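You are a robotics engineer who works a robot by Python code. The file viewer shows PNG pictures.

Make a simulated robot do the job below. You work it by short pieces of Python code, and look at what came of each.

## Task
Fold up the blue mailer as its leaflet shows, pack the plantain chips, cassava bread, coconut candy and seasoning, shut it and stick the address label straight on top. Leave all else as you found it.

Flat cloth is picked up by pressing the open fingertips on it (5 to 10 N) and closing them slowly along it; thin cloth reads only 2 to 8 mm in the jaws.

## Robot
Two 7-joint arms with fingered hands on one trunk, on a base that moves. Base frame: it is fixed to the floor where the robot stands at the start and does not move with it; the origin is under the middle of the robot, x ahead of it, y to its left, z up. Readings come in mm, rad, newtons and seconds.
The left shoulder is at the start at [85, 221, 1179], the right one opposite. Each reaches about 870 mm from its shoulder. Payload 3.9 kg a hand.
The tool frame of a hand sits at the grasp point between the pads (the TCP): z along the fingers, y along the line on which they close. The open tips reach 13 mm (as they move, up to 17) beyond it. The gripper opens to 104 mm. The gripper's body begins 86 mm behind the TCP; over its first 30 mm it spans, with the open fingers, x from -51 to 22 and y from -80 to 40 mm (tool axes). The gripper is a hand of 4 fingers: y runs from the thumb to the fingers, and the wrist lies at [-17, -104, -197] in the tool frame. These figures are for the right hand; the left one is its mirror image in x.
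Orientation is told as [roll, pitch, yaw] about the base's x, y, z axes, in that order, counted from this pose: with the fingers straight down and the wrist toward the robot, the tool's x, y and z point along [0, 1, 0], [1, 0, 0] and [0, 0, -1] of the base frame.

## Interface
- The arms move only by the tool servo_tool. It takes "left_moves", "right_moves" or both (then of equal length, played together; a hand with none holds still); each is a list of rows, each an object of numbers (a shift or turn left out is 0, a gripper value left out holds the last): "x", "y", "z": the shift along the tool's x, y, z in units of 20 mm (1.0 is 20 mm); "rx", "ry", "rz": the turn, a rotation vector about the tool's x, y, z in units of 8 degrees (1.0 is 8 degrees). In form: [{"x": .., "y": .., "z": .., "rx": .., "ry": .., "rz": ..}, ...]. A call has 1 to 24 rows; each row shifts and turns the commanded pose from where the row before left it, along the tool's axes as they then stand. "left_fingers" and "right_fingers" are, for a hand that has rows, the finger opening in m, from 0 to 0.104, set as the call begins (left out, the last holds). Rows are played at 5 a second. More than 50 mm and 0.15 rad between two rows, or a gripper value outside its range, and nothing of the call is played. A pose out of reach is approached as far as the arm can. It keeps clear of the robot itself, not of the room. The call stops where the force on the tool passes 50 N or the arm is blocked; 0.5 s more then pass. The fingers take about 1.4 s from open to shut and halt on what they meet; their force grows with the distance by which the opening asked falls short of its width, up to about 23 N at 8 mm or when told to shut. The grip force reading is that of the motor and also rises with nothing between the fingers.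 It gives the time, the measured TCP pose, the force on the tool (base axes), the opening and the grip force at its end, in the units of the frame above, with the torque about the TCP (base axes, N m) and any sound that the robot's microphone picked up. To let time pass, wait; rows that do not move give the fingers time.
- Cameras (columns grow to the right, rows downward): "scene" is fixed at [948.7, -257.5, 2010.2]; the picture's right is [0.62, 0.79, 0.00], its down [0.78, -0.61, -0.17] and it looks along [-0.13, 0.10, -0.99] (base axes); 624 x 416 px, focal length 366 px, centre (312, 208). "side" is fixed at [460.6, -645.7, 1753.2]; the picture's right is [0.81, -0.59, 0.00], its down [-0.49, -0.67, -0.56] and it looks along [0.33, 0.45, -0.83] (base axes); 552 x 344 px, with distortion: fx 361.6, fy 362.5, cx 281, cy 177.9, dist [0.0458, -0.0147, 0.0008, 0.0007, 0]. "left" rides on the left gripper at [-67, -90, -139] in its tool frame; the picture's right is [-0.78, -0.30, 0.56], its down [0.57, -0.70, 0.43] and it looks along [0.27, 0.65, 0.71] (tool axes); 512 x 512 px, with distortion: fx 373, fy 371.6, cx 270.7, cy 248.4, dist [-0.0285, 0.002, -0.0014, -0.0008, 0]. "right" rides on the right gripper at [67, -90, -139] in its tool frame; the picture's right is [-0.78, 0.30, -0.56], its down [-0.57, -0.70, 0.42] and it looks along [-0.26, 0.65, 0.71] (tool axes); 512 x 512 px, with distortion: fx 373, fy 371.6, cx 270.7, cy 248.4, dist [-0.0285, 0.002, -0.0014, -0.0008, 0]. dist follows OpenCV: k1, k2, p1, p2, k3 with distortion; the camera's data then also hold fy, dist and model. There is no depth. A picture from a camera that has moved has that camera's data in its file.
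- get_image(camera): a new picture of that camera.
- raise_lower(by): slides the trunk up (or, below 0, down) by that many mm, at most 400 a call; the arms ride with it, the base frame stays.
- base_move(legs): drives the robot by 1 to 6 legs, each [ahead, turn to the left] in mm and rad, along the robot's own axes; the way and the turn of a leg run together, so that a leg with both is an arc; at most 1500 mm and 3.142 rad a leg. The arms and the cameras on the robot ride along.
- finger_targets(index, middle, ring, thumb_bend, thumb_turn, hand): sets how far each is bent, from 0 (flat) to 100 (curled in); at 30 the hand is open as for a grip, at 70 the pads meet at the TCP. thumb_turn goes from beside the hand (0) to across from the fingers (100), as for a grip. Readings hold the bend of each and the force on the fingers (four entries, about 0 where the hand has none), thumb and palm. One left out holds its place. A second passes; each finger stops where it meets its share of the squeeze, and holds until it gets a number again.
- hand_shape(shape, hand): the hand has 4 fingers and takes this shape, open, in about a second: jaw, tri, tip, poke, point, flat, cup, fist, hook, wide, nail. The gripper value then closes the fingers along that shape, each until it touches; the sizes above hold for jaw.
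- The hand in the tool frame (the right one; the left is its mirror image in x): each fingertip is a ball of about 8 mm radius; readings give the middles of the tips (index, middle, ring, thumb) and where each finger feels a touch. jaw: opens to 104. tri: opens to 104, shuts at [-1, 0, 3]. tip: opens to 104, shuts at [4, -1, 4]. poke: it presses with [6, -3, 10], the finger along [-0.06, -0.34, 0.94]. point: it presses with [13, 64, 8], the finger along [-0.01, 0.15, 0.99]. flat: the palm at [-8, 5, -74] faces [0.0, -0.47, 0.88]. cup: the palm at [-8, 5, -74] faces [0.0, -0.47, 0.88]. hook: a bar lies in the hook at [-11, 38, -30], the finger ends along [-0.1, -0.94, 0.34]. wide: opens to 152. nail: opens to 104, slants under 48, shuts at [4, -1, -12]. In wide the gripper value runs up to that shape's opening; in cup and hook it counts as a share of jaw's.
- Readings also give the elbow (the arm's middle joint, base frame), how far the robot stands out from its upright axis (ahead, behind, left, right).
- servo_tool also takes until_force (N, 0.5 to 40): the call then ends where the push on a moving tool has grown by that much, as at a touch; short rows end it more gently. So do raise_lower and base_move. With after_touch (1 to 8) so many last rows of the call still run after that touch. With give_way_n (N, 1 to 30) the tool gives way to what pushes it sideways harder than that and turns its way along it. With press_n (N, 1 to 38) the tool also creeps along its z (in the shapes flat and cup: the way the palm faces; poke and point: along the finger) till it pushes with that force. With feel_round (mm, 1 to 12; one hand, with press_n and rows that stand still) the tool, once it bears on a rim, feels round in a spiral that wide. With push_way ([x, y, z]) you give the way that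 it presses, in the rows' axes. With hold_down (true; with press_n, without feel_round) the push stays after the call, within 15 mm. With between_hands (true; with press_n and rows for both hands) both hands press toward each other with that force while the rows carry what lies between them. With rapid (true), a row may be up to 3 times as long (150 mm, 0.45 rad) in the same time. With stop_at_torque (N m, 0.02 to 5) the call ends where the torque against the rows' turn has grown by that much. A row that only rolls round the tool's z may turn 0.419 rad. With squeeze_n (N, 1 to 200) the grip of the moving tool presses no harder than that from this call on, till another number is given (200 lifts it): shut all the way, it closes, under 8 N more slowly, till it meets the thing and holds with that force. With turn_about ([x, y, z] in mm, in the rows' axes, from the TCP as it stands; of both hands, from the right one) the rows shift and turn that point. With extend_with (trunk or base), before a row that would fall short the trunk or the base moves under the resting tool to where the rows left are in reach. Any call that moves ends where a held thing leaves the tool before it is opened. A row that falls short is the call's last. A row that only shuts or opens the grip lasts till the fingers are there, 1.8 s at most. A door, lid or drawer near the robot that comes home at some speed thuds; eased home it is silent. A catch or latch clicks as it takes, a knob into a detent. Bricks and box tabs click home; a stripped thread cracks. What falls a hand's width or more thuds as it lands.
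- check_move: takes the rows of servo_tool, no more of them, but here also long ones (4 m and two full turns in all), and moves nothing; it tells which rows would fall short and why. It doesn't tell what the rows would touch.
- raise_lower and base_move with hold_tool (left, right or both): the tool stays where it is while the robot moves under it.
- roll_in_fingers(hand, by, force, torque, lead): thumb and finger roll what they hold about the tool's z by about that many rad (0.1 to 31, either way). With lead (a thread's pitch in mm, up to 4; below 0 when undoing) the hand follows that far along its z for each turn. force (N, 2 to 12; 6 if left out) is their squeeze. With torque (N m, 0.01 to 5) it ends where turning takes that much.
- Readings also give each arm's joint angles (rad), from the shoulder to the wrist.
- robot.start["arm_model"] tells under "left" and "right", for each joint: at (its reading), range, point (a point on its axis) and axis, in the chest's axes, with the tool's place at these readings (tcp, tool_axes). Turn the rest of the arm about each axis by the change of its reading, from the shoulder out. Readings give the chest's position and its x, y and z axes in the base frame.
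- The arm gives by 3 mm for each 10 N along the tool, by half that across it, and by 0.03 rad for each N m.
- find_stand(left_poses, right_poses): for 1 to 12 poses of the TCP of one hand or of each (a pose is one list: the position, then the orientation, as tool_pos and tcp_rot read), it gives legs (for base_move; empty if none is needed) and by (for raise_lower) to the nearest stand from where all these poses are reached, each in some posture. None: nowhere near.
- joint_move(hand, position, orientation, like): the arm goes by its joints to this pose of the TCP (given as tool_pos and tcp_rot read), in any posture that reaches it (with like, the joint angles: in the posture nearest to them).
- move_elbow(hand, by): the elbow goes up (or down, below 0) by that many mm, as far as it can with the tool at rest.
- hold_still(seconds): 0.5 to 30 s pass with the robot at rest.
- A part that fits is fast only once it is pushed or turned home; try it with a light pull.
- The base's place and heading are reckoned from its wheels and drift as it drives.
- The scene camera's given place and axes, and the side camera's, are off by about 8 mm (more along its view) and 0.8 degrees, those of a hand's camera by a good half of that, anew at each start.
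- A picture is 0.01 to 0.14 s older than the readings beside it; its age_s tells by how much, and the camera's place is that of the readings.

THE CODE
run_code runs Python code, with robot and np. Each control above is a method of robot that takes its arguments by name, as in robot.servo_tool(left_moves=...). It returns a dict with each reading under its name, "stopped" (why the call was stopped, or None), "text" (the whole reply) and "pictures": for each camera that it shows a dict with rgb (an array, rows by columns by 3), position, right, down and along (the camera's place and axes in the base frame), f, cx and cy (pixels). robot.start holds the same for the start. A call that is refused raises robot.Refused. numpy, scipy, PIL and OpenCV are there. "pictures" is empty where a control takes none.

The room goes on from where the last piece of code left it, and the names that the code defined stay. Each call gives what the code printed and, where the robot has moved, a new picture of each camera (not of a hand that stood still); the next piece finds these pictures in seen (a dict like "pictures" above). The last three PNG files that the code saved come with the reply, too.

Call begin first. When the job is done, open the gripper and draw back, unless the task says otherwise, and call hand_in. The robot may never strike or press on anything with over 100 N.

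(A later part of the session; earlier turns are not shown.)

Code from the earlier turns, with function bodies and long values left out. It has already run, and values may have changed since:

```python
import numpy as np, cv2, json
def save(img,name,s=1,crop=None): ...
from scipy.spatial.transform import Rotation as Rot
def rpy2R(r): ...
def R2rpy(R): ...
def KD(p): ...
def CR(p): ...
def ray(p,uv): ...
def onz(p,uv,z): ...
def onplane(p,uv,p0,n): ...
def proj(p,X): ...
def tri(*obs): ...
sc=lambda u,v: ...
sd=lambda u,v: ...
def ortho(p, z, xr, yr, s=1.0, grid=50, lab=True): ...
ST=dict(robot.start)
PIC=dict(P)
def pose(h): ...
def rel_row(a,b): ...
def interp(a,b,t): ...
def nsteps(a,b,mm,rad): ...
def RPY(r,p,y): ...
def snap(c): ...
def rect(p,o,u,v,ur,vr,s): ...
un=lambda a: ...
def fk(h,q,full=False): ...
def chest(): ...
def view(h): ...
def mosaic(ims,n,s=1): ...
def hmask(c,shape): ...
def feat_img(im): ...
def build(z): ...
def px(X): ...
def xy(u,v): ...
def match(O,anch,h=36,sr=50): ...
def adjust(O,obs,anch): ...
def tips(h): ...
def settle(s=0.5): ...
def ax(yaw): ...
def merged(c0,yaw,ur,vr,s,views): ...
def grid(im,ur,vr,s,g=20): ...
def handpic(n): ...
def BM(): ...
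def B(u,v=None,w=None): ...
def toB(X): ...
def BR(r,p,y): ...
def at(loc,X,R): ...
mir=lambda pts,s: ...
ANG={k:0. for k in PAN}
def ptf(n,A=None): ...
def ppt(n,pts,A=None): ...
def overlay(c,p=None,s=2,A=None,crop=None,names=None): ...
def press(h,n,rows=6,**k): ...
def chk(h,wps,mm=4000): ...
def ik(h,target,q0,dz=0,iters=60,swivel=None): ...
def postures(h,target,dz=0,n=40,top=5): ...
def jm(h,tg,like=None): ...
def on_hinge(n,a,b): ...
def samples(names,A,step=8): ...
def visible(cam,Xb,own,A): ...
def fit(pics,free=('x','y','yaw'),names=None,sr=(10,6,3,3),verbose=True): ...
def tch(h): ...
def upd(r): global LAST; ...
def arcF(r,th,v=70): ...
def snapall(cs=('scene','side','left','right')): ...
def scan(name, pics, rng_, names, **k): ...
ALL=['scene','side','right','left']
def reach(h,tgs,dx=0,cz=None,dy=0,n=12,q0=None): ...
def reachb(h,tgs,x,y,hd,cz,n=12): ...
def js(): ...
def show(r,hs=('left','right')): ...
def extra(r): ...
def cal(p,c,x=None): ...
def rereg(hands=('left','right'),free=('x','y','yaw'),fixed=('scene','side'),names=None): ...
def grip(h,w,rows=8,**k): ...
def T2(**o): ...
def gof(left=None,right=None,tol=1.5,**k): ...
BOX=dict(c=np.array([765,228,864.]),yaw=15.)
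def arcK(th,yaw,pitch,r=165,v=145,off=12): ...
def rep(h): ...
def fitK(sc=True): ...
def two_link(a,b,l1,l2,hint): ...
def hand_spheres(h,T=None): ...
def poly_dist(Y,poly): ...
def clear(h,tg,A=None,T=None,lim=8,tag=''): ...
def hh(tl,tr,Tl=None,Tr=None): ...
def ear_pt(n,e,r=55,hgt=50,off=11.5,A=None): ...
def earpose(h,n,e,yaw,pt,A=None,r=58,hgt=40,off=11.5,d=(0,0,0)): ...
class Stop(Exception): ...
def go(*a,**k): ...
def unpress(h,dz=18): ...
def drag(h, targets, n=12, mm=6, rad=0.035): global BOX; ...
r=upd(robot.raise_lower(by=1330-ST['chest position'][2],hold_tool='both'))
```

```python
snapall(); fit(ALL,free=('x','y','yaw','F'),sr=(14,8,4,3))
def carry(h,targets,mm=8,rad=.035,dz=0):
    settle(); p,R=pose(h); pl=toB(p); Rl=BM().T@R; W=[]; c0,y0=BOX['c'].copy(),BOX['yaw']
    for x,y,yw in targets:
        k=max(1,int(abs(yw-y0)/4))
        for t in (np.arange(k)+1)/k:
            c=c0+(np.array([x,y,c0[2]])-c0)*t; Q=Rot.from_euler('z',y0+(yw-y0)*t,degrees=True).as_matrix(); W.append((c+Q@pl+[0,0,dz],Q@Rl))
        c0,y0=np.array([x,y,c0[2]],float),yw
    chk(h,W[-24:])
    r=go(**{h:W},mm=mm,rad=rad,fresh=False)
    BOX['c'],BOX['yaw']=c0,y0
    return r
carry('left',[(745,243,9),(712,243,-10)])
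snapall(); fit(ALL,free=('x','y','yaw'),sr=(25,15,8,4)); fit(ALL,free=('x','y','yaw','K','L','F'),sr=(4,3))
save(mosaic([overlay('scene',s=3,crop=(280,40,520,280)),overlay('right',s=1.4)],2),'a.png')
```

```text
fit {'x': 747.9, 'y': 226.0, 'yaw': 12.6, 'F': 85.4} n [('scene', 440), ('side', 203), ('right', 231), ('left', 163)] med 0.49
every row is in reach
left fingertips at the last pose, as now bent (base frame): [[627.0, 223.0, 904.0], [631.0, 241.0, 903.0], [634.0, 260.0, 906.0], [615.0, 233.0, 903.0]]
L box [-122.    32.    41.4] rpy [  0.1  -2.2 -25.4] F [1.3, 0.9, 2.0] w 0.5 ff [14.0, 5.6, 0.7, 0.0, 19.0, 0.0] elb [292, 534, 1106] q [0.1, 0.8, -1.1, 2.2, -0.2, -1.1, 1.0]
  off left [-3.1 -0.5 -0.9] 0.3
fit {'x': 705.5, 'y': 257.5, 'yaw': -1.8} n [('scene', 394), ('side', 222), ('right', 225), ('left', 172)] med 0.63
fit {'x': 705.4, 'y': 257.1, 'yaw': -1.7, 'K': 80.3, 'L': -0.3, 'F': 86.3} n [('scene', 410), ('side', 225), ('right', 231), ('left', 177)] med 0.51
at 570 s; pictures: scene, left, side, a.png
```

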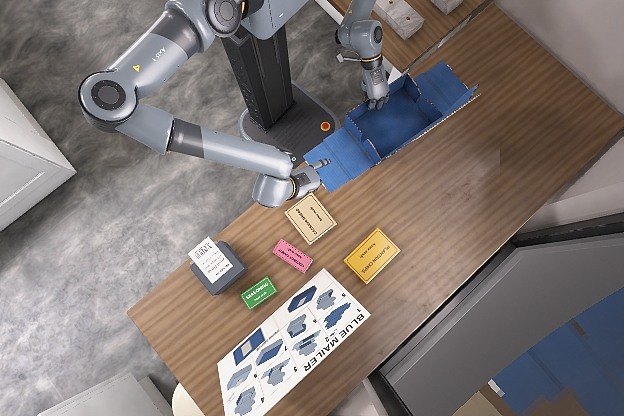

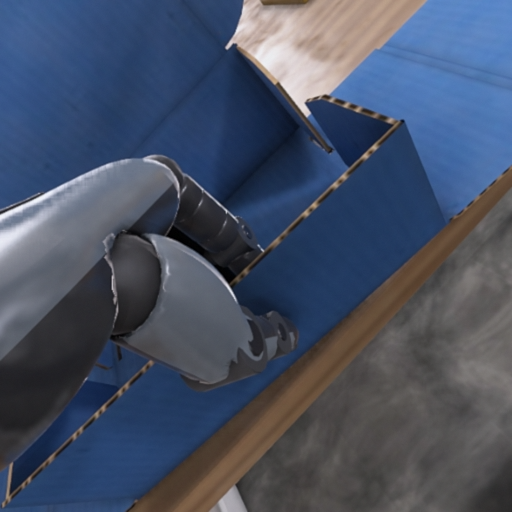

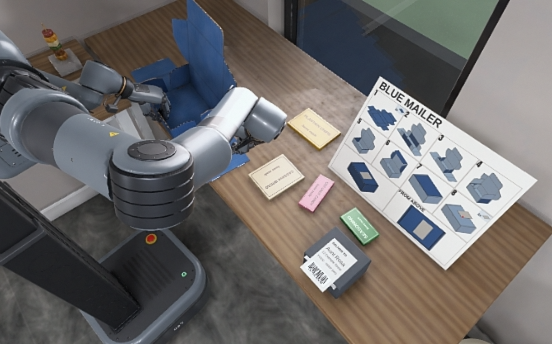

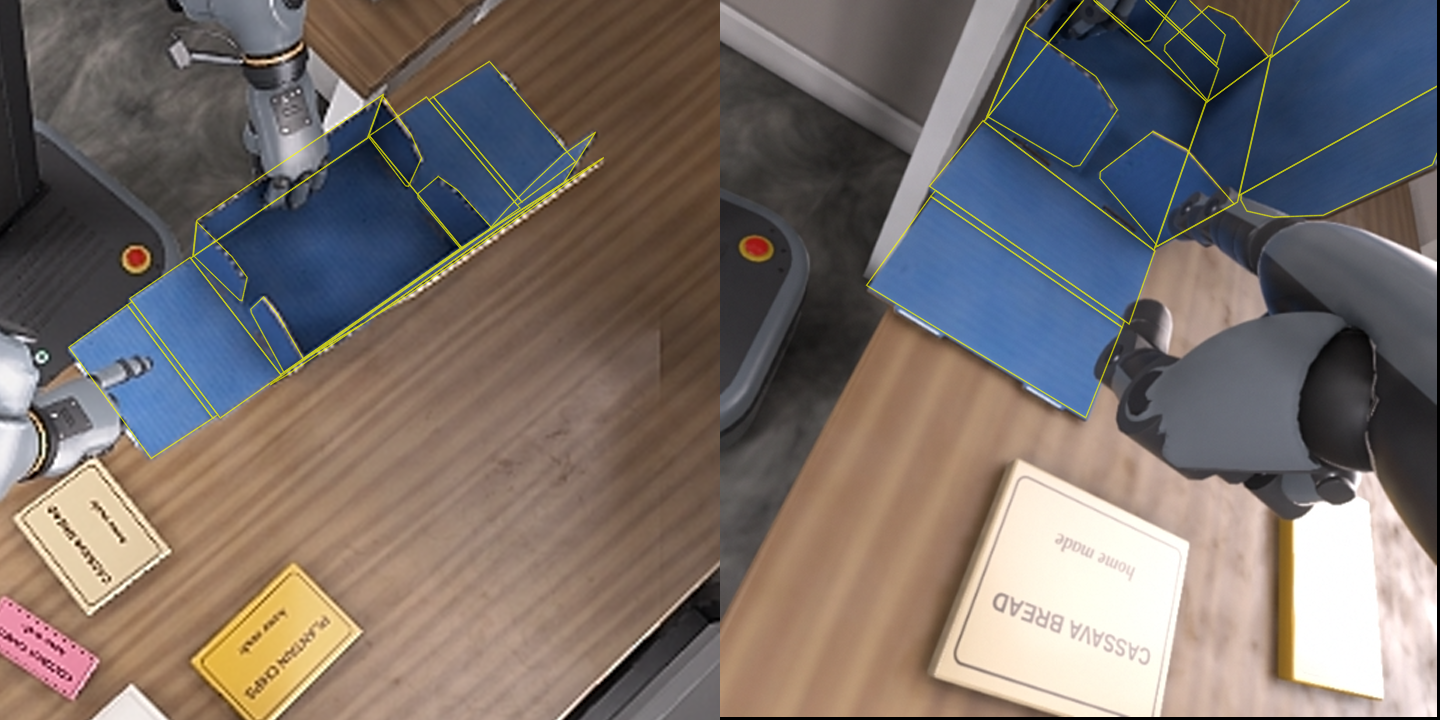

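```python
carry('left',[(695,232,-8)])
snapall(); fit(ALL,free=('x','y','yaw'),sr=(25,15,8,4))
q=cal(PIC['right'],'right')
E=np.array([onz(q,uv,861) for uv in[(0,438),(60,330),(120,228)]]); print(E,toB(E))
```

```text
every row is in reach
left fingertips at the last pose, as now bent (base frame): [[615.0, 207.0, 903.0], [618.0, 225.0, 902.0], [622.0, 243.0, 905.0], [603.0, 217.0, 903.0]]
L box [-94.8 -45.8  42.3] rpy [  0.1  -2.  -17.4] F [0.4, 0.9, 0.2] w 0.7 ff [14.5, 5.2, 0.7, 0.0, 20.2, 0.0] elb [296, 539, 1109] q [0.1, 0.8, -1.2, 2.3, -0.2, -1.1, 0.9]
fit {'x': 694.5, 'y': 233.5, 'yaw': -5.6} n [('scene', 335), ('side', 229), ('right', 250), ('left', 175)] med 0.56
[[ 647.1 -202.7  861. ]
 [ 643.3 -135.2  861. ]
 [ 640.   -47.1  861. ]] [[  -4.5 -438.8   -3. ]
 [ -14.9 -372.    -3. ]
 [ -26.8 -284.6   -3. ]]
at 571 s; pictures: scene, left, side
```

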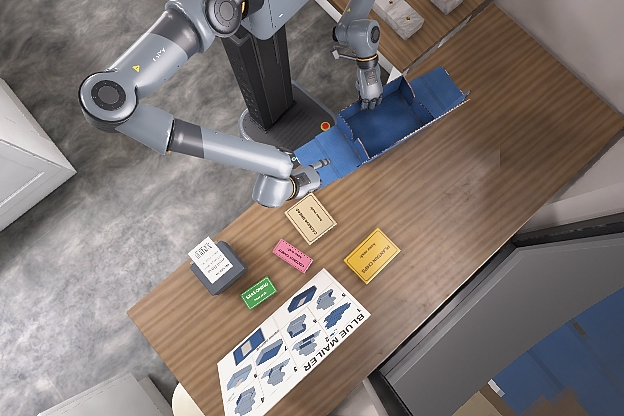

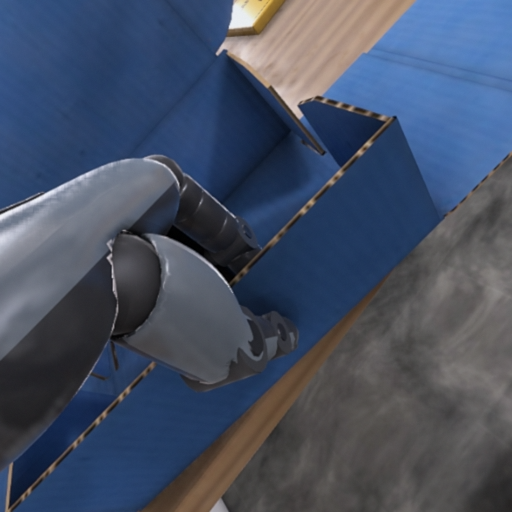

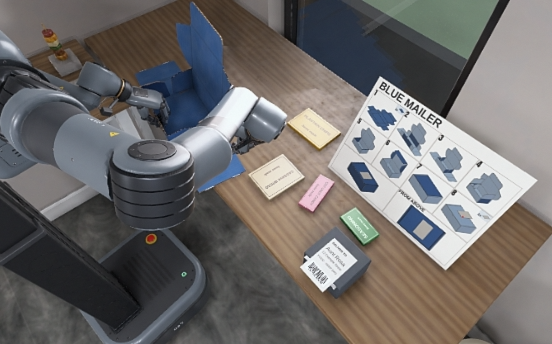

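```python
grip('left',50,rows=6)
go(left=(pose('left')[0]+[0,0,95],None),mm=15,soft=True)
go(left=(B(-18,40,135),BR(0,0,-82)))
snapall(); fit(ALL,free=('x','y','yaw'),sr=(14,8,4)); fit(ALL,free=('x','y','yaw','K','L','F'),sr=(4,3))
HOLDL=(B(-18,38,15),BR(0,0,-82)); clear('left',HOLDL,lim=15)
RI=np.array(ST['right_fingertips'][0])
def side_pt(sd,S,phi,d=55,u=0,off=11.5):
    s=1 if sd=='l' else -1
    return ppt('I'+sd,[(u,s*(215.5+d),-off-1.5)],{**ANG,'S'+sd:S,'P'+sd:phi/2,'I'+sd:phi/2})[0]
Ra=BR(0,-18,62)
WA=[at(RI,B(-90,-335,90),Ra),at(RI,B(-85,-322,-34),Ra),at(RI,B(-57,-272,-34),Ra)]
SA=[(8,-18,62,-57),(20,-18,66,-55),(35,-16,72,-50),(50,-14,78,-42),(65,-12,84,-32),(80,-10,88,-22),(90,-8,90,-15)]
WS=[at(RI,B(side_pt('r',S,0,u=u)),BR(0,pt,yw)) for S,pt,yw,u in SA]
for w in WA: clear('right',w,lim=10)
for a,w in zip(SA,WS): clear('right',w,{'Sr':a[0]},lim=10,tag=a[0])
chk('right',WA+WS)
```

```text
L box [-82.8 -27.8  42.1] rpy [ -0.1  -1.9 -13.6] F [0.3, -0.1, -0.8] w 48.4 ff [0.0, 0.1, 0.0, 0.0, 0.0, 0.0] elb [295, 539, 1108] q [0.1, 0.8, -1.2, 2.3, -0.1, -1.1, 0.9]
L box [-82.2 -26.4 137.9] rpy [ -0.1  -1.9 -13.6] F [0.4, -1.1, -0.1] w 48.4 ff [0.1, 0.0, 0.0, 0.0, 0.1, 0.0] elb [322, 554, 1121] q [0.2, 0.8, -1.1, 2.5, 0.0, -1.3, 0.9]
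L box [-18.9  38.7 134.1] rpy [  0.1   0.1 -82. ] F [0.3, -0.1, 0.5] w 48.9 ff [0.1, 0.0, 0.1, 0.0, 0.1, 0.1] elb [421, 606, 1246] q [0.7, 1.1, -1.0, 2.1, 1.6, -1.0, -0.7]
fit {'x': 697.0, 'y': 232.2, 'yaw': -6.3} n [('scene', 273), ('side', 275), ('right', 252), ('left', 205)] med 0.84
fit {'x': 695.1, 'y': 232.5, 'yaw': -5.9, 'K': 81.9, 'L': -2.1, 'F': 88.3} n [('scene', 291), ('side', 281), ('right', 262), ('left', 186)] med 0.52
 floor:idxT=2 floor:midT=3 floor:thT=3 table:idxT=5 floor:ringT=6 floor:idx2=13 floor:th2=14 floor:mid2=15
 
 table:th1=-62
 table:th1=-62 Ir:idx1=-9 Ir:idx2=-9
8 table:th1=-20 Ir:idx2=-11 Ir:idxT=1 Ir:idx1=3
20 Ir:idx2=-11 Ir:idx1=1 Ir:idxT=1 table:th1=9
35 Ir:idx2=-7 Ir:idxT=1 Ir:idx1=2
50 Ir:idx2=-1 Ir:idxT=1 Ir:idx1=7
65 Ir:idxT=1 Ir:idx2=3
80 Ir:idxT=1 Ir:idx2=5
90 Ir:idxT=1 Ir:idx2=7
every row is in reach
right fingertips at the last pose, as now bent (base frame): [[665.0, 95.0, 1008.0], [682.0, -14.0, 1024.0], [700.0, -19.0, 1029.0], [657.0, 30.0, 1000.0]]
at 580 s; pictures: scene, left, side
```

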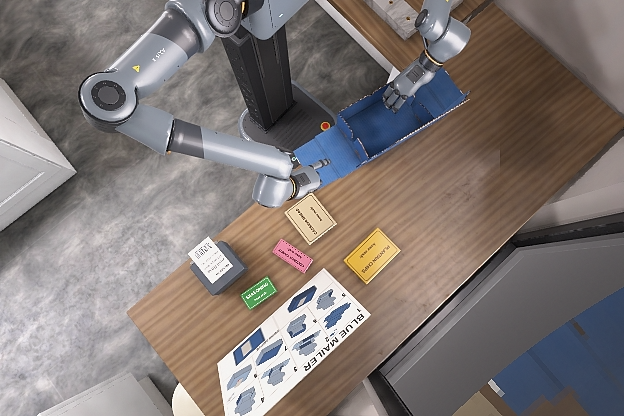

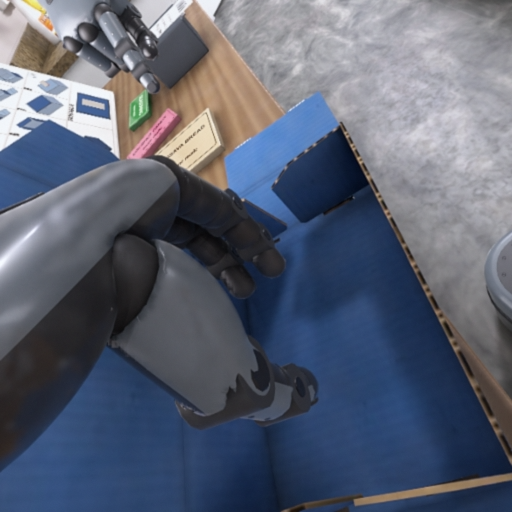

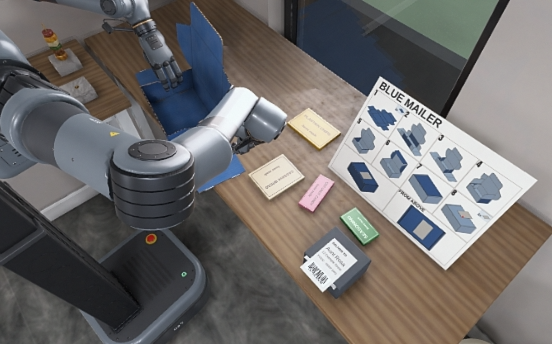

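```python
gof(left=HOLDL,mm=15); r=press('left',14); assert r['left_wrist_force'][2]>8
Rn=BR(0,-10,92)
WN=[at(RI,B(20,-250,160),Rn),at(RI,B(135,-235,160),Rn),at(RI,B(135,-150,155),Rn)]
for w in WN: clear('right',w,lim=12)
chk('right',WN)
go(right=WN,mm=15); go(right=at(RI,B(97,-150,157),Rn),mm=5); rep('right')
go(right=[at(RI,B(125,-152,157),Rn),at(RI,B(125,-235,160),Rn)],mm=10)
snapall(); fit(ALL,free=('x','y','yaw','K','L','F','Wr'),sr=(10,6,3))
```

```text
L box [-17.2  37.2  14.8] rpy [  0.1  -0.1 -81.9] F [0.7, -0.2, -0.3] w 48.9 ff [0.0, 0.1, 0.0, 0.0, 0.0, 0.0] elb [428, 575, 1193] q [0.6, 0.9, -1.1, 1.9, 1.5, -0.9, -0.9]
L box [-16.2  35.6  11.9] rpy [  0.1   0.1 -82. ] F [-2.1, 2.1, 13.6] w 49.8 ff [4.0, 0.0, 0.0, 0.0, 10.1, 0.1] elb [428, 574, 1189] q [0.6, 0.9, -1.1, 1.9, 1.5, -0.9, -0.9]
 
 
 Wr:idx1=11 Wr:idx2=11
every row is in reach
right fingertips at the last pose, as now bent (base frame): [[814.0, 70.0, 1019.0], [834.0, -39.0, 1031.0], [853.0, -44.0, 1035.0], [808.0, 5.0, 1008.0]]
R box [ 155.2 -238.8  116. ] rpy [ 0.2 -9.9 92. ] F [0.0, 0.0, -0.1] w 50.5 ff [0.0, 0.1, 0.0, 0.0, 0.0, 0.0] elb [560, -321, 1299] q [0.8, 1.4, -1.1, 1.8, 2.2, -0.8, -1.2]
  off right [0.3 0.3 3. ] 0.2
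R box [ 115.9 -238.8  111.1] rpy [ -0.1 -10.1  91.5] F [-0.7, -0.1, 0.6] w 50.5 ff [0.1, 0.1, 0.1, 0.0, 0.0, 0.0] elb [540, -332, 1316] q [0.7, 1.5, -1.1, 1.9, 2.2, -0.7, -1.1]
  off right [-1.   0.4 -3.9] 0.5
   r tips [[95.0, -150.0, 153.0], [127.0, -255.0, 166.0], [96.0, -214.0, 143.0]] F [0.22, 0.32, 0.4] ff [0.2, 0.1, 0.0, 0.0, 0.0, 0.0] touch [] elb [540.0, -332.0, 1316.0]
R box [ 146.3 -324.   118.7] rpy [ -0.3 -10.   92. ] F [0.1, -0.7, -0.4] w 50.9 ff [0.0, 0.1, 0.0, 0.0, 0.0, 0.0] elb [523, -342, 1320] q [0.6, 1.5, -0.9, 1.7, 2.4, -0.9, -1.4]
fit {'x': 695.0, 'y': 233.3, 'yaw': -5.9, 'K': 89.6, 'L': -14.3, 'F': 88.9, 'Wr': -8.1} n [('scene', 328), ('side', 307), ('right', 231), ('left', 151)] med 0.51
at 595 s; pictures: scene, right, left, side
```

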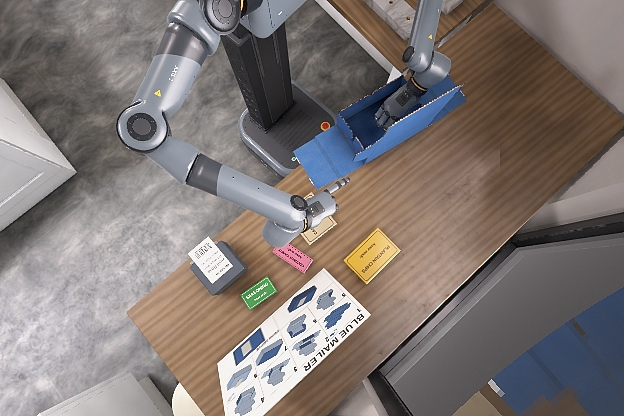

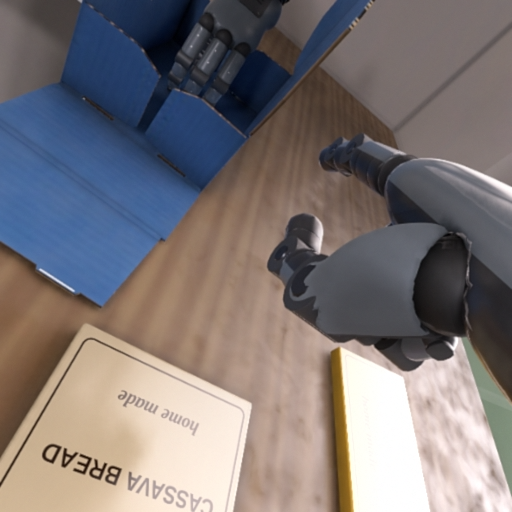

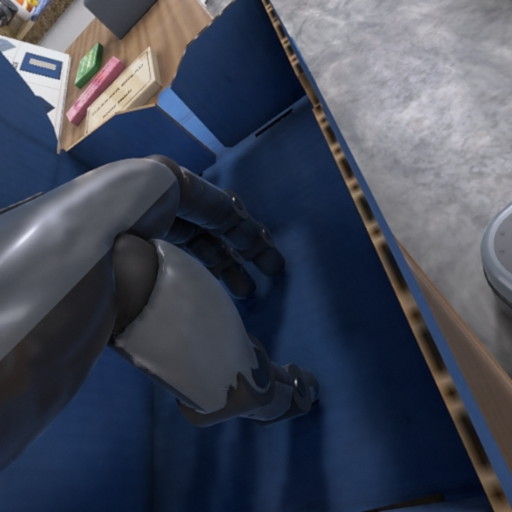

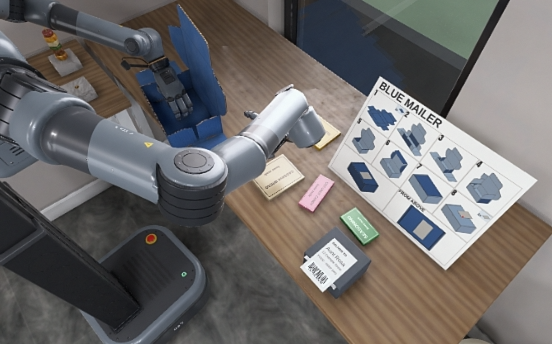

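```python
ANG['Wr']=0
scan('L',ALL,range(-16,12,1),['Wr','T','L','Wl']); fit(ALL,free=('x','y','yaw','K','L','F'),sr=(4,3))
save(mosaic([overlay('side',s=3.5,crop=(110,0,300,200)),overlay('right',s=1.4)],2),'a.png')
```

```text
scan L -2.0 score 21.2 med 9.6
fit {'x': 695.0, 'y': 233.4, 'yaw': -5.9, 'K': 89.7, 'L': -2.2, 'F': 88.9} n [('scene', 384), ('side', 378), ('right', 263), ('left', 157)] med 0.5
at 595 s; pictures: a.png
```

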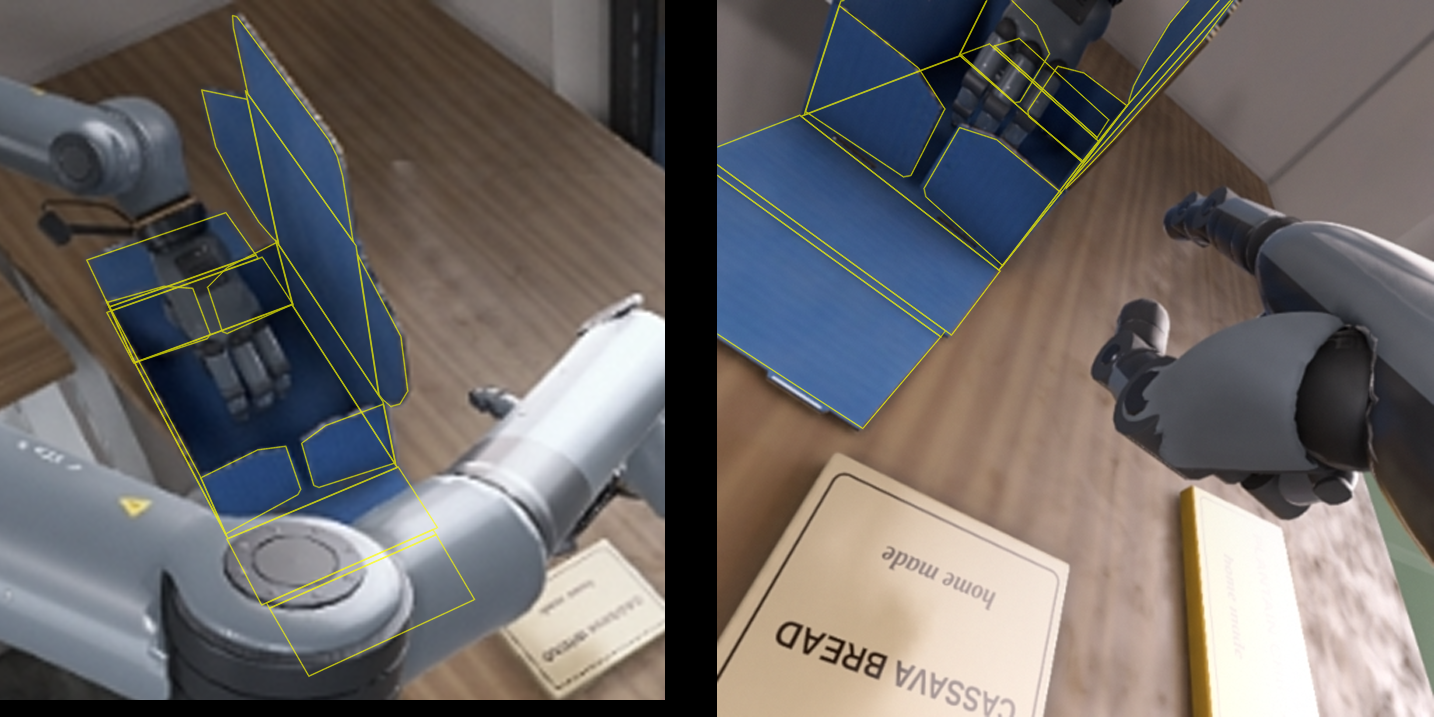

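```python
Ra=BR(0,-18,62)
WA=[at(RI,B(20,-300,150),BR(0,-12,80)),at(RI,B(-90,-335,90),Ra),at(RI,B(-86,-324,-36),Ra),at(RI,B(-59,-274,-36),Ra)]
WS=[at(RI,B(side_pt('r',S,0,u=u)),BR(0,pt,yw)) for S,pt,yw,u in SA]
chk('right',WA+WS)
go(right=WA[:2],mm=20); gof(right=WA[2],mm=12,until_force=4)
go(right=WA[3],mm=8,until_force=4); rep('right')
for w in WS[:4]:
    go(right=w,mm=7,verbose=False); rep('right')
```

```text
every row is in reach
right fingertips at the last pose, as now bent (base frame): [[665.0, 95.0, 1008.0], [683.0, -12.0, 1024.0], [702.0, -18.0, 1029.0], [658.0, 31.0, 1000.0]]
R box [-114.5 -418.7   39.2] rpy [  0.2 -17.7  61.9] F [0.1, 0.5, 0.7] w 50.9 ff [0.0, 0.0, 0.0, 0.1, 0.0, 0.0] elb [200, -325, 1290] q [-1.2, 0.9, 0.3, 2.2, 2.1, -0.6, -1.6]
  off right [-0.6 -2.4  3.3] 0.4
R box [-110.7 -405.   -91.2] rpy [  0.2 -18.1  61.7] F [0.2, 0.3, 0.3] w 50.9 ff [0.1, 0.0, 0.0, 0.1, 0.0, 0.1] elb [233, -301, 1188] q [-0.8, 0.8, -0.0, 1.8, 2.0, -0.7, -1.8]
R box [ -84.6 -353.6  -89.8] rpy [  0.  -18.2  62.4] F [0.2, -0.5, -0.5] w 50.9 ff [0.1, 0.0, 0.1, 0.0, 0.1, 0.0] elb [255, -305, 1176] q [-0.7, 0.8, -0.2, 1.9, 1.9, -0.5, -1.6]
   r tips [[-62.0, -272.0, -36.0], [-86.0, -380.0, -38.0], [-91.0, -327.0, -55.0]] F [-0.13, 0.04, 0.31] ff [0.0, 0.1, 0.1, 0.1, 0.0, 0.0] touch [] elb [255.0, -305.0, 1176.0]
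   r tips [[-57.0, -268.0, 5.0], [-84.0, -377.0, 2.0], [-89.0, -324.0, -15.0]] F [-0.19, -0.29, -0.49] ff [0.5, 0.1, 0.1, 0.0, 0.0, 0.0] touch [[-71.0, -296.0, 24.0], None, None, None] elb [256.0, -328.0, 1213.0]
   r tips [[-54.0, -265.0, 40.0], [-72.0, -375.0, 36.0], [-81.0, -323.0, 18.0]] F [-0.1, -0.66, -0.47] ff [0.8, 0.0, 0.1, 0.1, 0.0, 0.0] touch [[-55.0, -261.0, 47.0], None, None, None] elb [269.0, -343.0, 1231.0]
   r tips [[-48.0, -251.0, 74.0], [-55.0, -363.0, 74.0], [-70.0, -312.0, 56.0]] F [0.0, -0.44, -0.99] ff [0.9, 0.0, 0.0, 0.1, 0.1, 0.0] touch [[-51.0, -242.0, 79.0], None, None, None] elb [296.0, -359.0, 1258.0]
   r tips [[-43.0, -229.0, 105.0], [-39.0, -340.0, 107.0], [-58.0, -292.0, 87.0]] F [-0.01, -0.65, -0.38] ff [0.7, 0.1, 0.1, 0.1, 0.0, 0.1] touch [[-46.0, -220.0, 108.0], None, None, None] elb [330.0, -370.0, 1275.0]
at 623 s; pictures: scene, right, side
```

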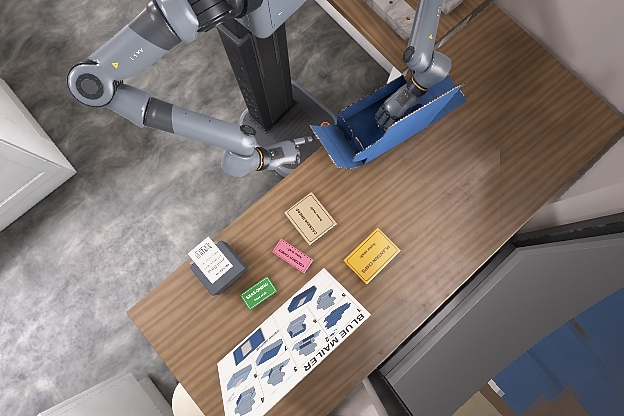

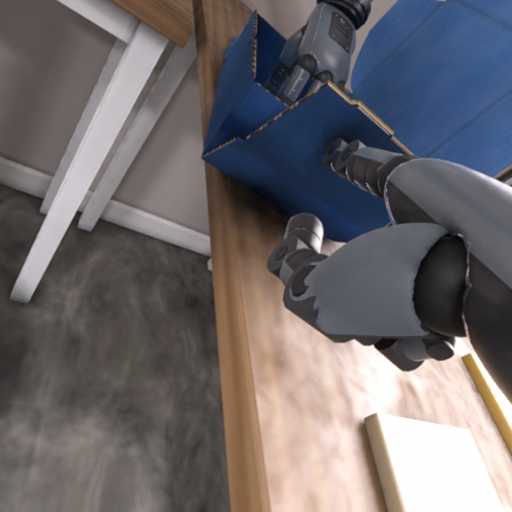

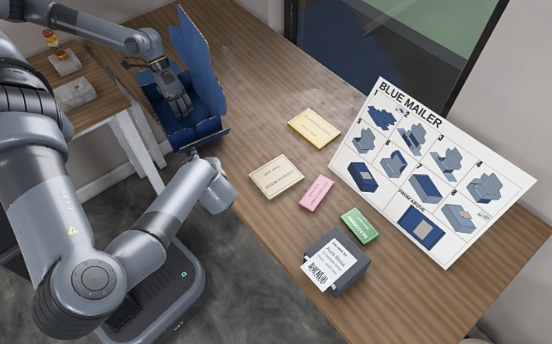

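```python
for w in WS[4:]:
    go(right=w,mm=7,verbose=False); rep('right')
RA=[(15,-6),(30,-3),(45,0)]
WR=[at(RI,B(side_pt('r',90,ph,u=-8)),BR(0,pt,90)) for ph,pt in RA]
for w in WR:
    go(right=w,mm=6,verbose=False); rep('right')
snapall(); ANG.update(Sr=90,Pr=22,Ir=22)
fit(ALL,free=('x','y','yaw','Sr','Pr','Ir','K','F'),sr=(8,5,3))
save(mosaic([overlay('left',s=1.4),overlay('right',s=1.4)],2),'a.png')
```

```text
r tips [[-30.0, -193.0, 128.0], [-14.0, -304.0, 134.0], [-38.0, -259.0, 113.0]] F [-0.13, -0.92, -0.55] ff [0.8, 0.1, 0.0, 0.0, 0.0, 0.1] touch [[-31.0, -186.0, 131.0], None, None, None] elb [374.0, -373.0, 1277.0]
   r tips [[-21.0, -164.0, 142.0], [3.0, -274.0, 151.0], [-24.0, -231.0, 128.0]] F [0.17, -0.57, -0.45] ff [0.8, 0.1, 0.0, 0.0, 0.0, 0.0] touch [[-16.0, -155.0, 146.0], None, None, None] elb [407.0, -366.0, 1264.0]
   r tips [[-16.0, -139.0, 141.0], [11.0, -243.0, 160.0], [-18.0, -202.0, 135.0]] F [0.07, -0.38, 0.4] ff [0.6, 0.0, 0.0, 0.0, 0.0, 0.0] touch [[-13.0, -130.0, 141.0], None, None, None] elb [432.0, -358.0, 1245.0]
   r tips [[-8.0, -121.0, 150.0], [19.0, -228.0, 167.0], [-10.0, -189.0, 141.0]] F [-0.06, -0.44, 0.11] ff [0.9, 0.1, 0.0, 0.1, 0.0, 0.1] touch [[-4.0, -112.0, 151.0], None, None, None] elb [443.0, -352.0, 1239.0]
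   r tips [[-9.0, -106.0, 146.0], [19.0, -214.0, 167.0], [-10.0, -175.0, 139.0]] F [-0.26, -1.12, 0.39] ff [1.2, 0.1, 0.0, 0.0, 0.0, 0.0] touch [[-7.0, -99.0, 146.0], None, None, None] elb [458.0, -345.0, 1230.0]
   r tips [[-8.0, -89.0, 142.0], [20.0, -196.0, 169.0], [-9.0, -159.0, 139.0]] F [-0.19, -2.24, 0.54] ff [1.9, 0.0, 0.1, 0.0, 0.0, 0.0] touch [[-8.0, -85.0, 138.0], None, None, None] elb [473.0, -332.0, 1213.0]
fit {'x': 695.4, 'y': 233.0, 'yaw': -5.9, 'Sr': 93.6, 'Pr': 26.5, 'Ir': 8.8, 'K': 89.6, 'F': 88.8} n [('scene', 298), ('side', 265), ('right', 136), ('left', 163)] med 0.51
at 637 s; pictures: scene, right, side, a.png
```

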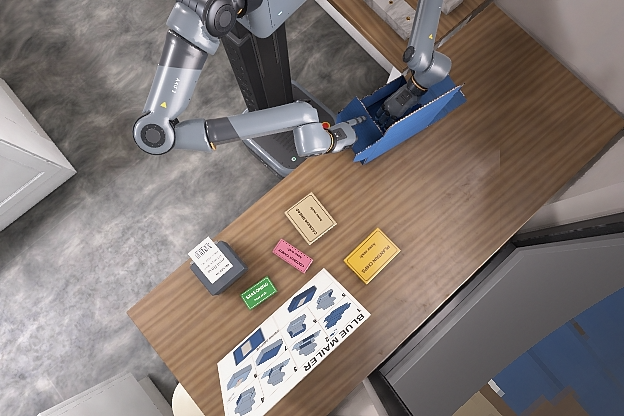

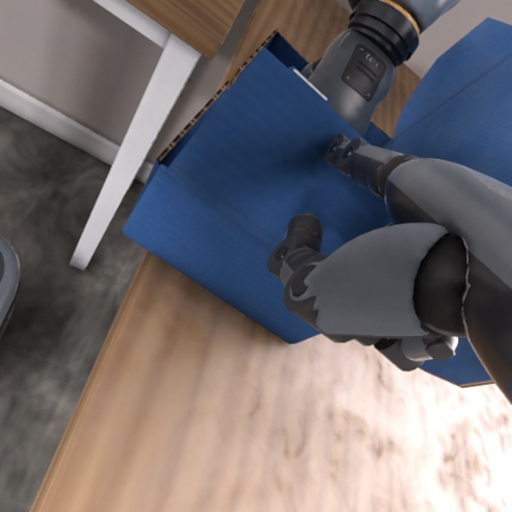

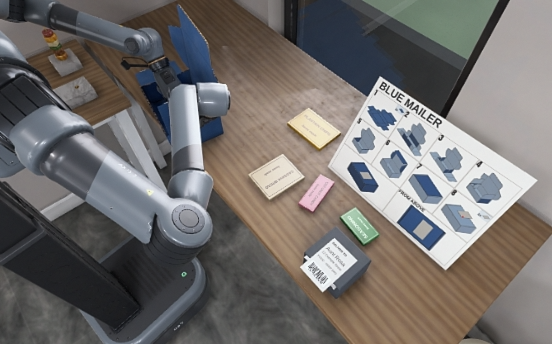

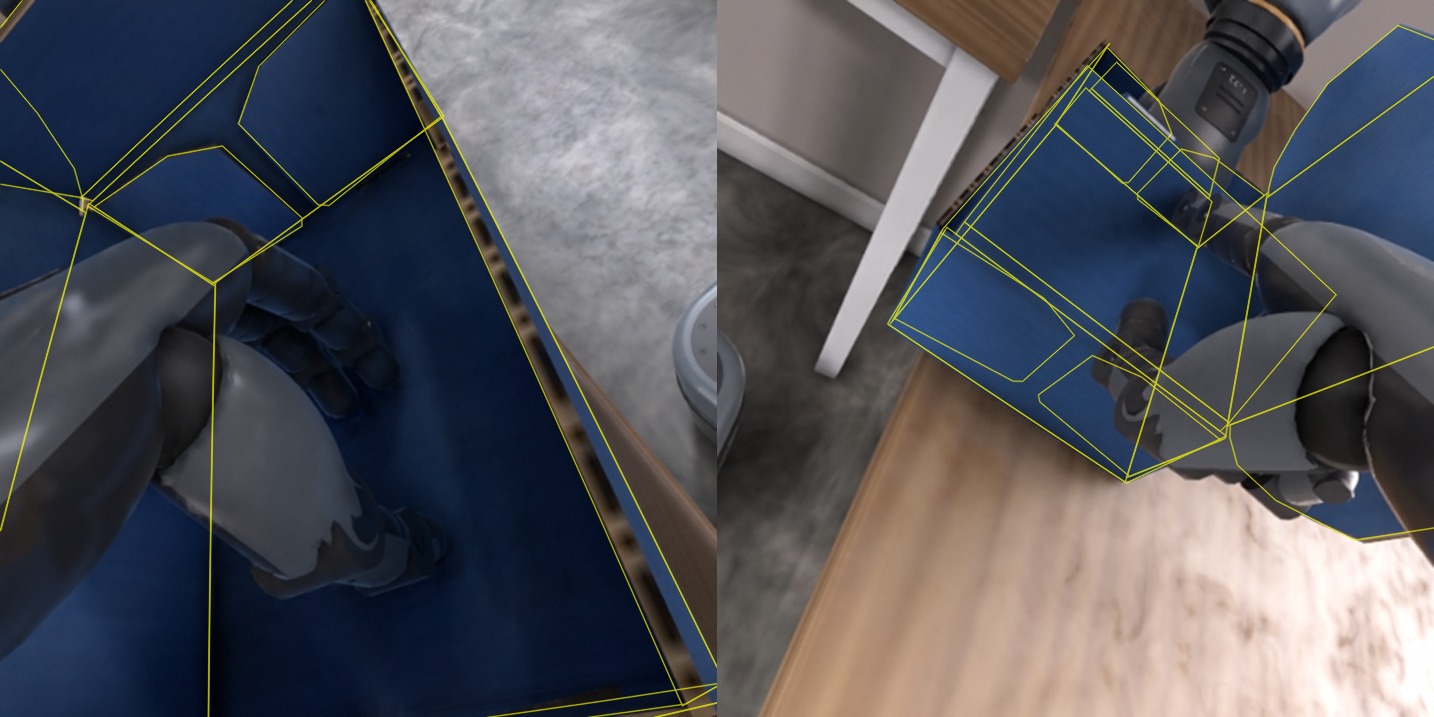

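```python
RA=[(60,4),(75,9),(90,15),(105,22),(118,28)]
WR=[at(RI,B(side_pt('r',91,ph,d=50,u=-8)),BR(0,pt,90)) for ph,pt in RA]
for (ph,_),w in zip(RA,WR): clear('right',w,{'Sr':91,'Pr':ph/2,'Ir':ph/2},lim=8,tag=f'{ph} {hh(w,pose("left"))}')
chk('right',WR)
for w in WR:
    go(right=w,mm=6,verbose=False); rep('right')
snapall(); ANG.update(Sr=91,Pr=60,Ir=55)
fit(ALL,free=('x','y','yaw','Sr','Pr','Ir','K','F'),sr=(8,5,3))
save(mosaic([overlay('left',s=1.4),overlay('right',s=1.4)],2),'a.png')
```

```text
60 (86, 'mid2', 'idx1') Ir:idxT=1
75 (74, 'mid1', 'idx1') Ir:idxT=2
90 (63, 'mid1', 'idx1') Ir:idxT=3
105 (54, 'mid1', 'idx1') Ir:idxT=4
118 (48, 'mid1', 'idx2') Ir:idxT=5 Pr:thT=8
every row is in reach
right fingertips at the last pose, as now bent (base frame): [[682.0, 172.0, 938.0], [702.0, 87.0, 1011.0], [720.0, 85.0, 1017.0], [674.0, 109.0, 967.0]]
   r tips [[-10.0, -81.0, 125.0], [19.0, -181.0, 163.0], [-10.0, -146.0, 131.0]] F [-0.38, -1.27, 1.25] ff [2.4, 0.1, 0.0, 0.0, 0.1, 0.0] touch [[-9.0, -77.0, 120.0], None, None, None] elb [486.0, -321.0, 1204.0]
   r tips [[-7.0, -73.0, 116.0], [21.0, -172.0, 159.0], [-8.0, -141.0, 124.0]] F [-0.5, -1.43, 1.66] ff [1.7, 0.0, 0.1, 0.0, 0.1, 0.0] touch [[-6.0, -70.0, 110.0], None, None, None] elb [505.0, -307.0, 1193.0]
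   r tips [[-6.0, -68.0, 101.0], [21.0, -163.0, 154.0], [-8.0, -135.0, 116.0]] F [0.02, -0.24, 2.1] ff [1.5, 0.0, 0.0, 0.0, 0.0, 0.0] touch [[-6.0, -67.0, 94.0], None, None, None] elb [522.0, -290.0, 1186.0]
   r tips [[-9.0, -63.0, 86.0], [19.0, -151.0, 151.0], [-10.0, -128.0, 109.0]] F [0.63, 0.71, 1.94] ff [1.3, 0.0, 0.0, 0.1, 0.0, 0.1] touch [[-9.0, -63.0, 80.0], None, None, None] elb [544.0, -273.0, 1182.0]
   r tips [[-8.0, -70.0, 71.0], [19.0, -144.0, 148.0], [-11.0, -125.0, 104.0]] F [-0.54, 0.92, 2.55] ff [2.4, 0.1, 0.1, 0.0, 0.1, 0.0] touch [[-8.0, -72.0, 65.0], None, None, None] elb [559.0, -254.0, 1179.0]
fit {'x': 695.5, 'y': 232.8, 'yaw': -5.9, 'Sr': 88.1, 'Pr': 74.6, 'Ir': 36.6, 'K': 89.5, 'F': 89.1} n [('scene', 252), ('side', 259), ('right', 101), ('left', 155)] med 0.51
at 648 s; pictures: scene, right, side, a.png
```

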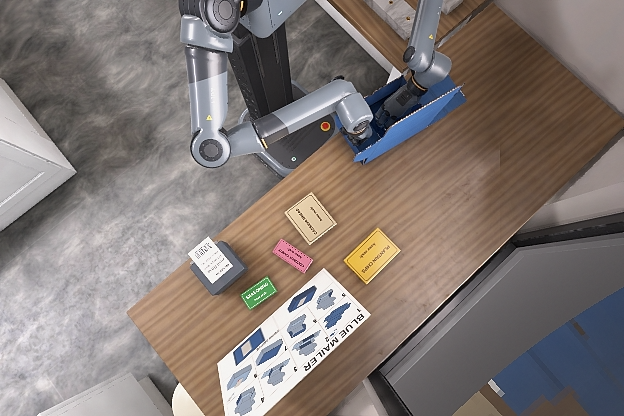

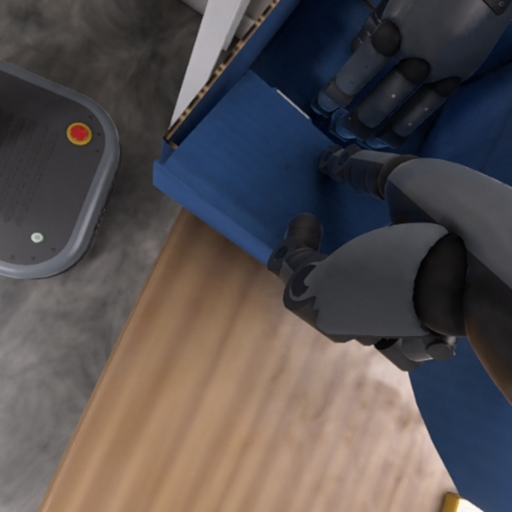

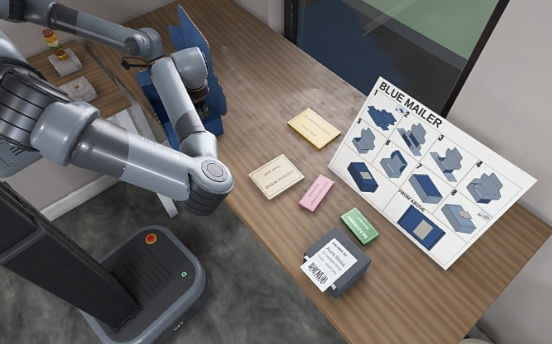

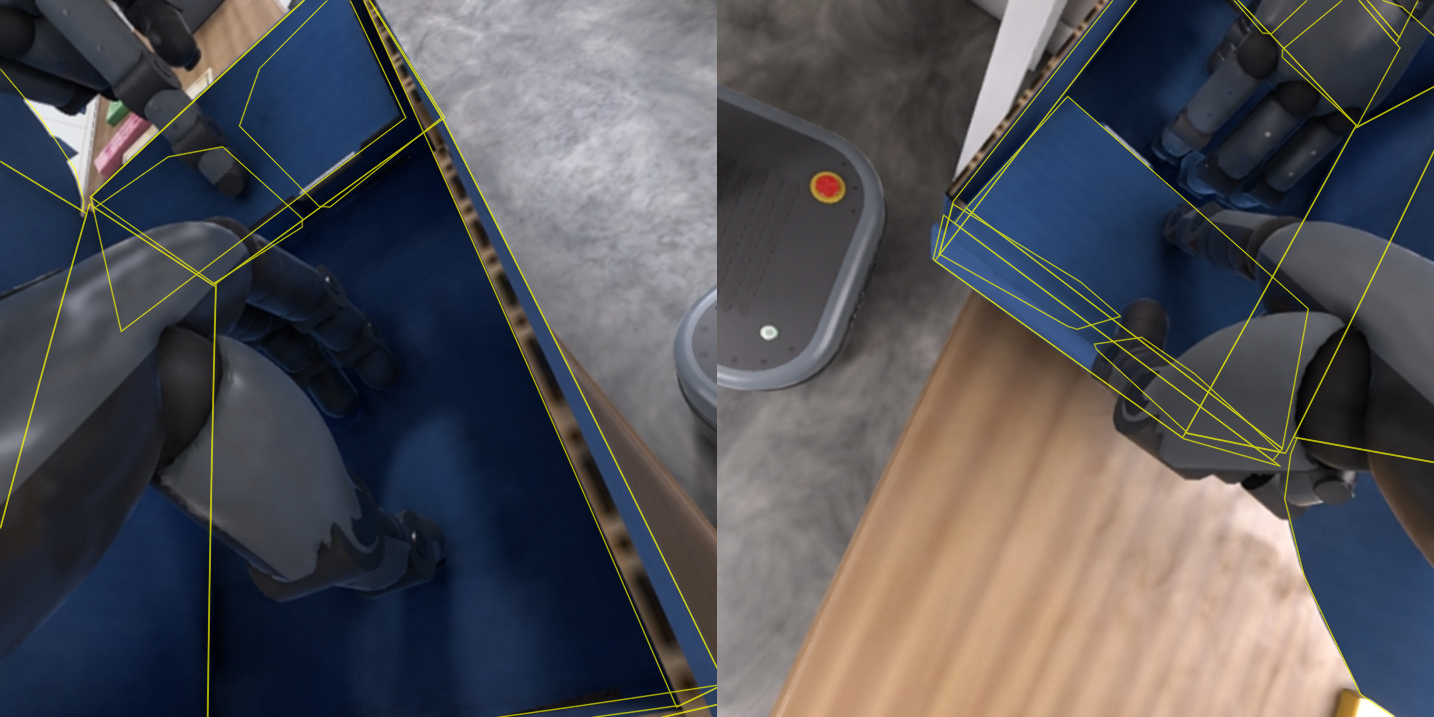

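```python
go(right=[WR[3],WR[2],at(RI,B(-8,-85,130),BR(0,12,90)),at(RI,B(-8,-115,160),BR(0,5,90)),at(RI,B(-8,-140,215),BR(0,0,90))],mm=8)
upd(robot.hand_shape(shape='jaw',hand='right')); settle(2); print(ST['right_fingertips'],ST['right_gripper_width'])
snapall(); ANG.update(Sr=70,Pr=45,Ir=30)
scan('Sr',ALL,range(50,95,2),['Sr']); scan('Ir',ALL,range(0,70,2),['Ir'])
fit(ALL,free=('x','y','yaw','Sr','Ir','K','F'),sr=(6,4,3))
save(mosaic([overlay('left',s=1.4),overlay('right',s=1.4)],2),'a.png')
```

```text
R box [   8.  -237.4  189.7] rpy [ 0.   0.4 90.3] F [0.1, -0.5, 0.0] w 50.5 ff [0.0, 0.1, 0.1, 0.0, 0.0, 0.1] elb [448, -365, 1297] q [-0.0, 1.5, -0.2, 2.5, 1.6, -0.9, -0.5]
[[12.1, 58.7, 3.0], [-11.3, 59.7, 4.3], [-34.8, 60.0, -0.2], [0.7, -59.2, 1.7]] 97.4
scan Sr 76.0 score 10.5 med 9.1
scan Ir 34.0 score 7.8 med 6.4
fit {'x': 696.1, 'y': 232.4, 'yaw': -5.8, 'Sr': 71.5, 'Ir': 28.4, 'K': 89.6, 'F': 89.2} n [('scene', 281), ('side', 201), ('right', 232), ('left', 174)] med 0.5
at 658 s; pictures: scene, right, side, a.png
```

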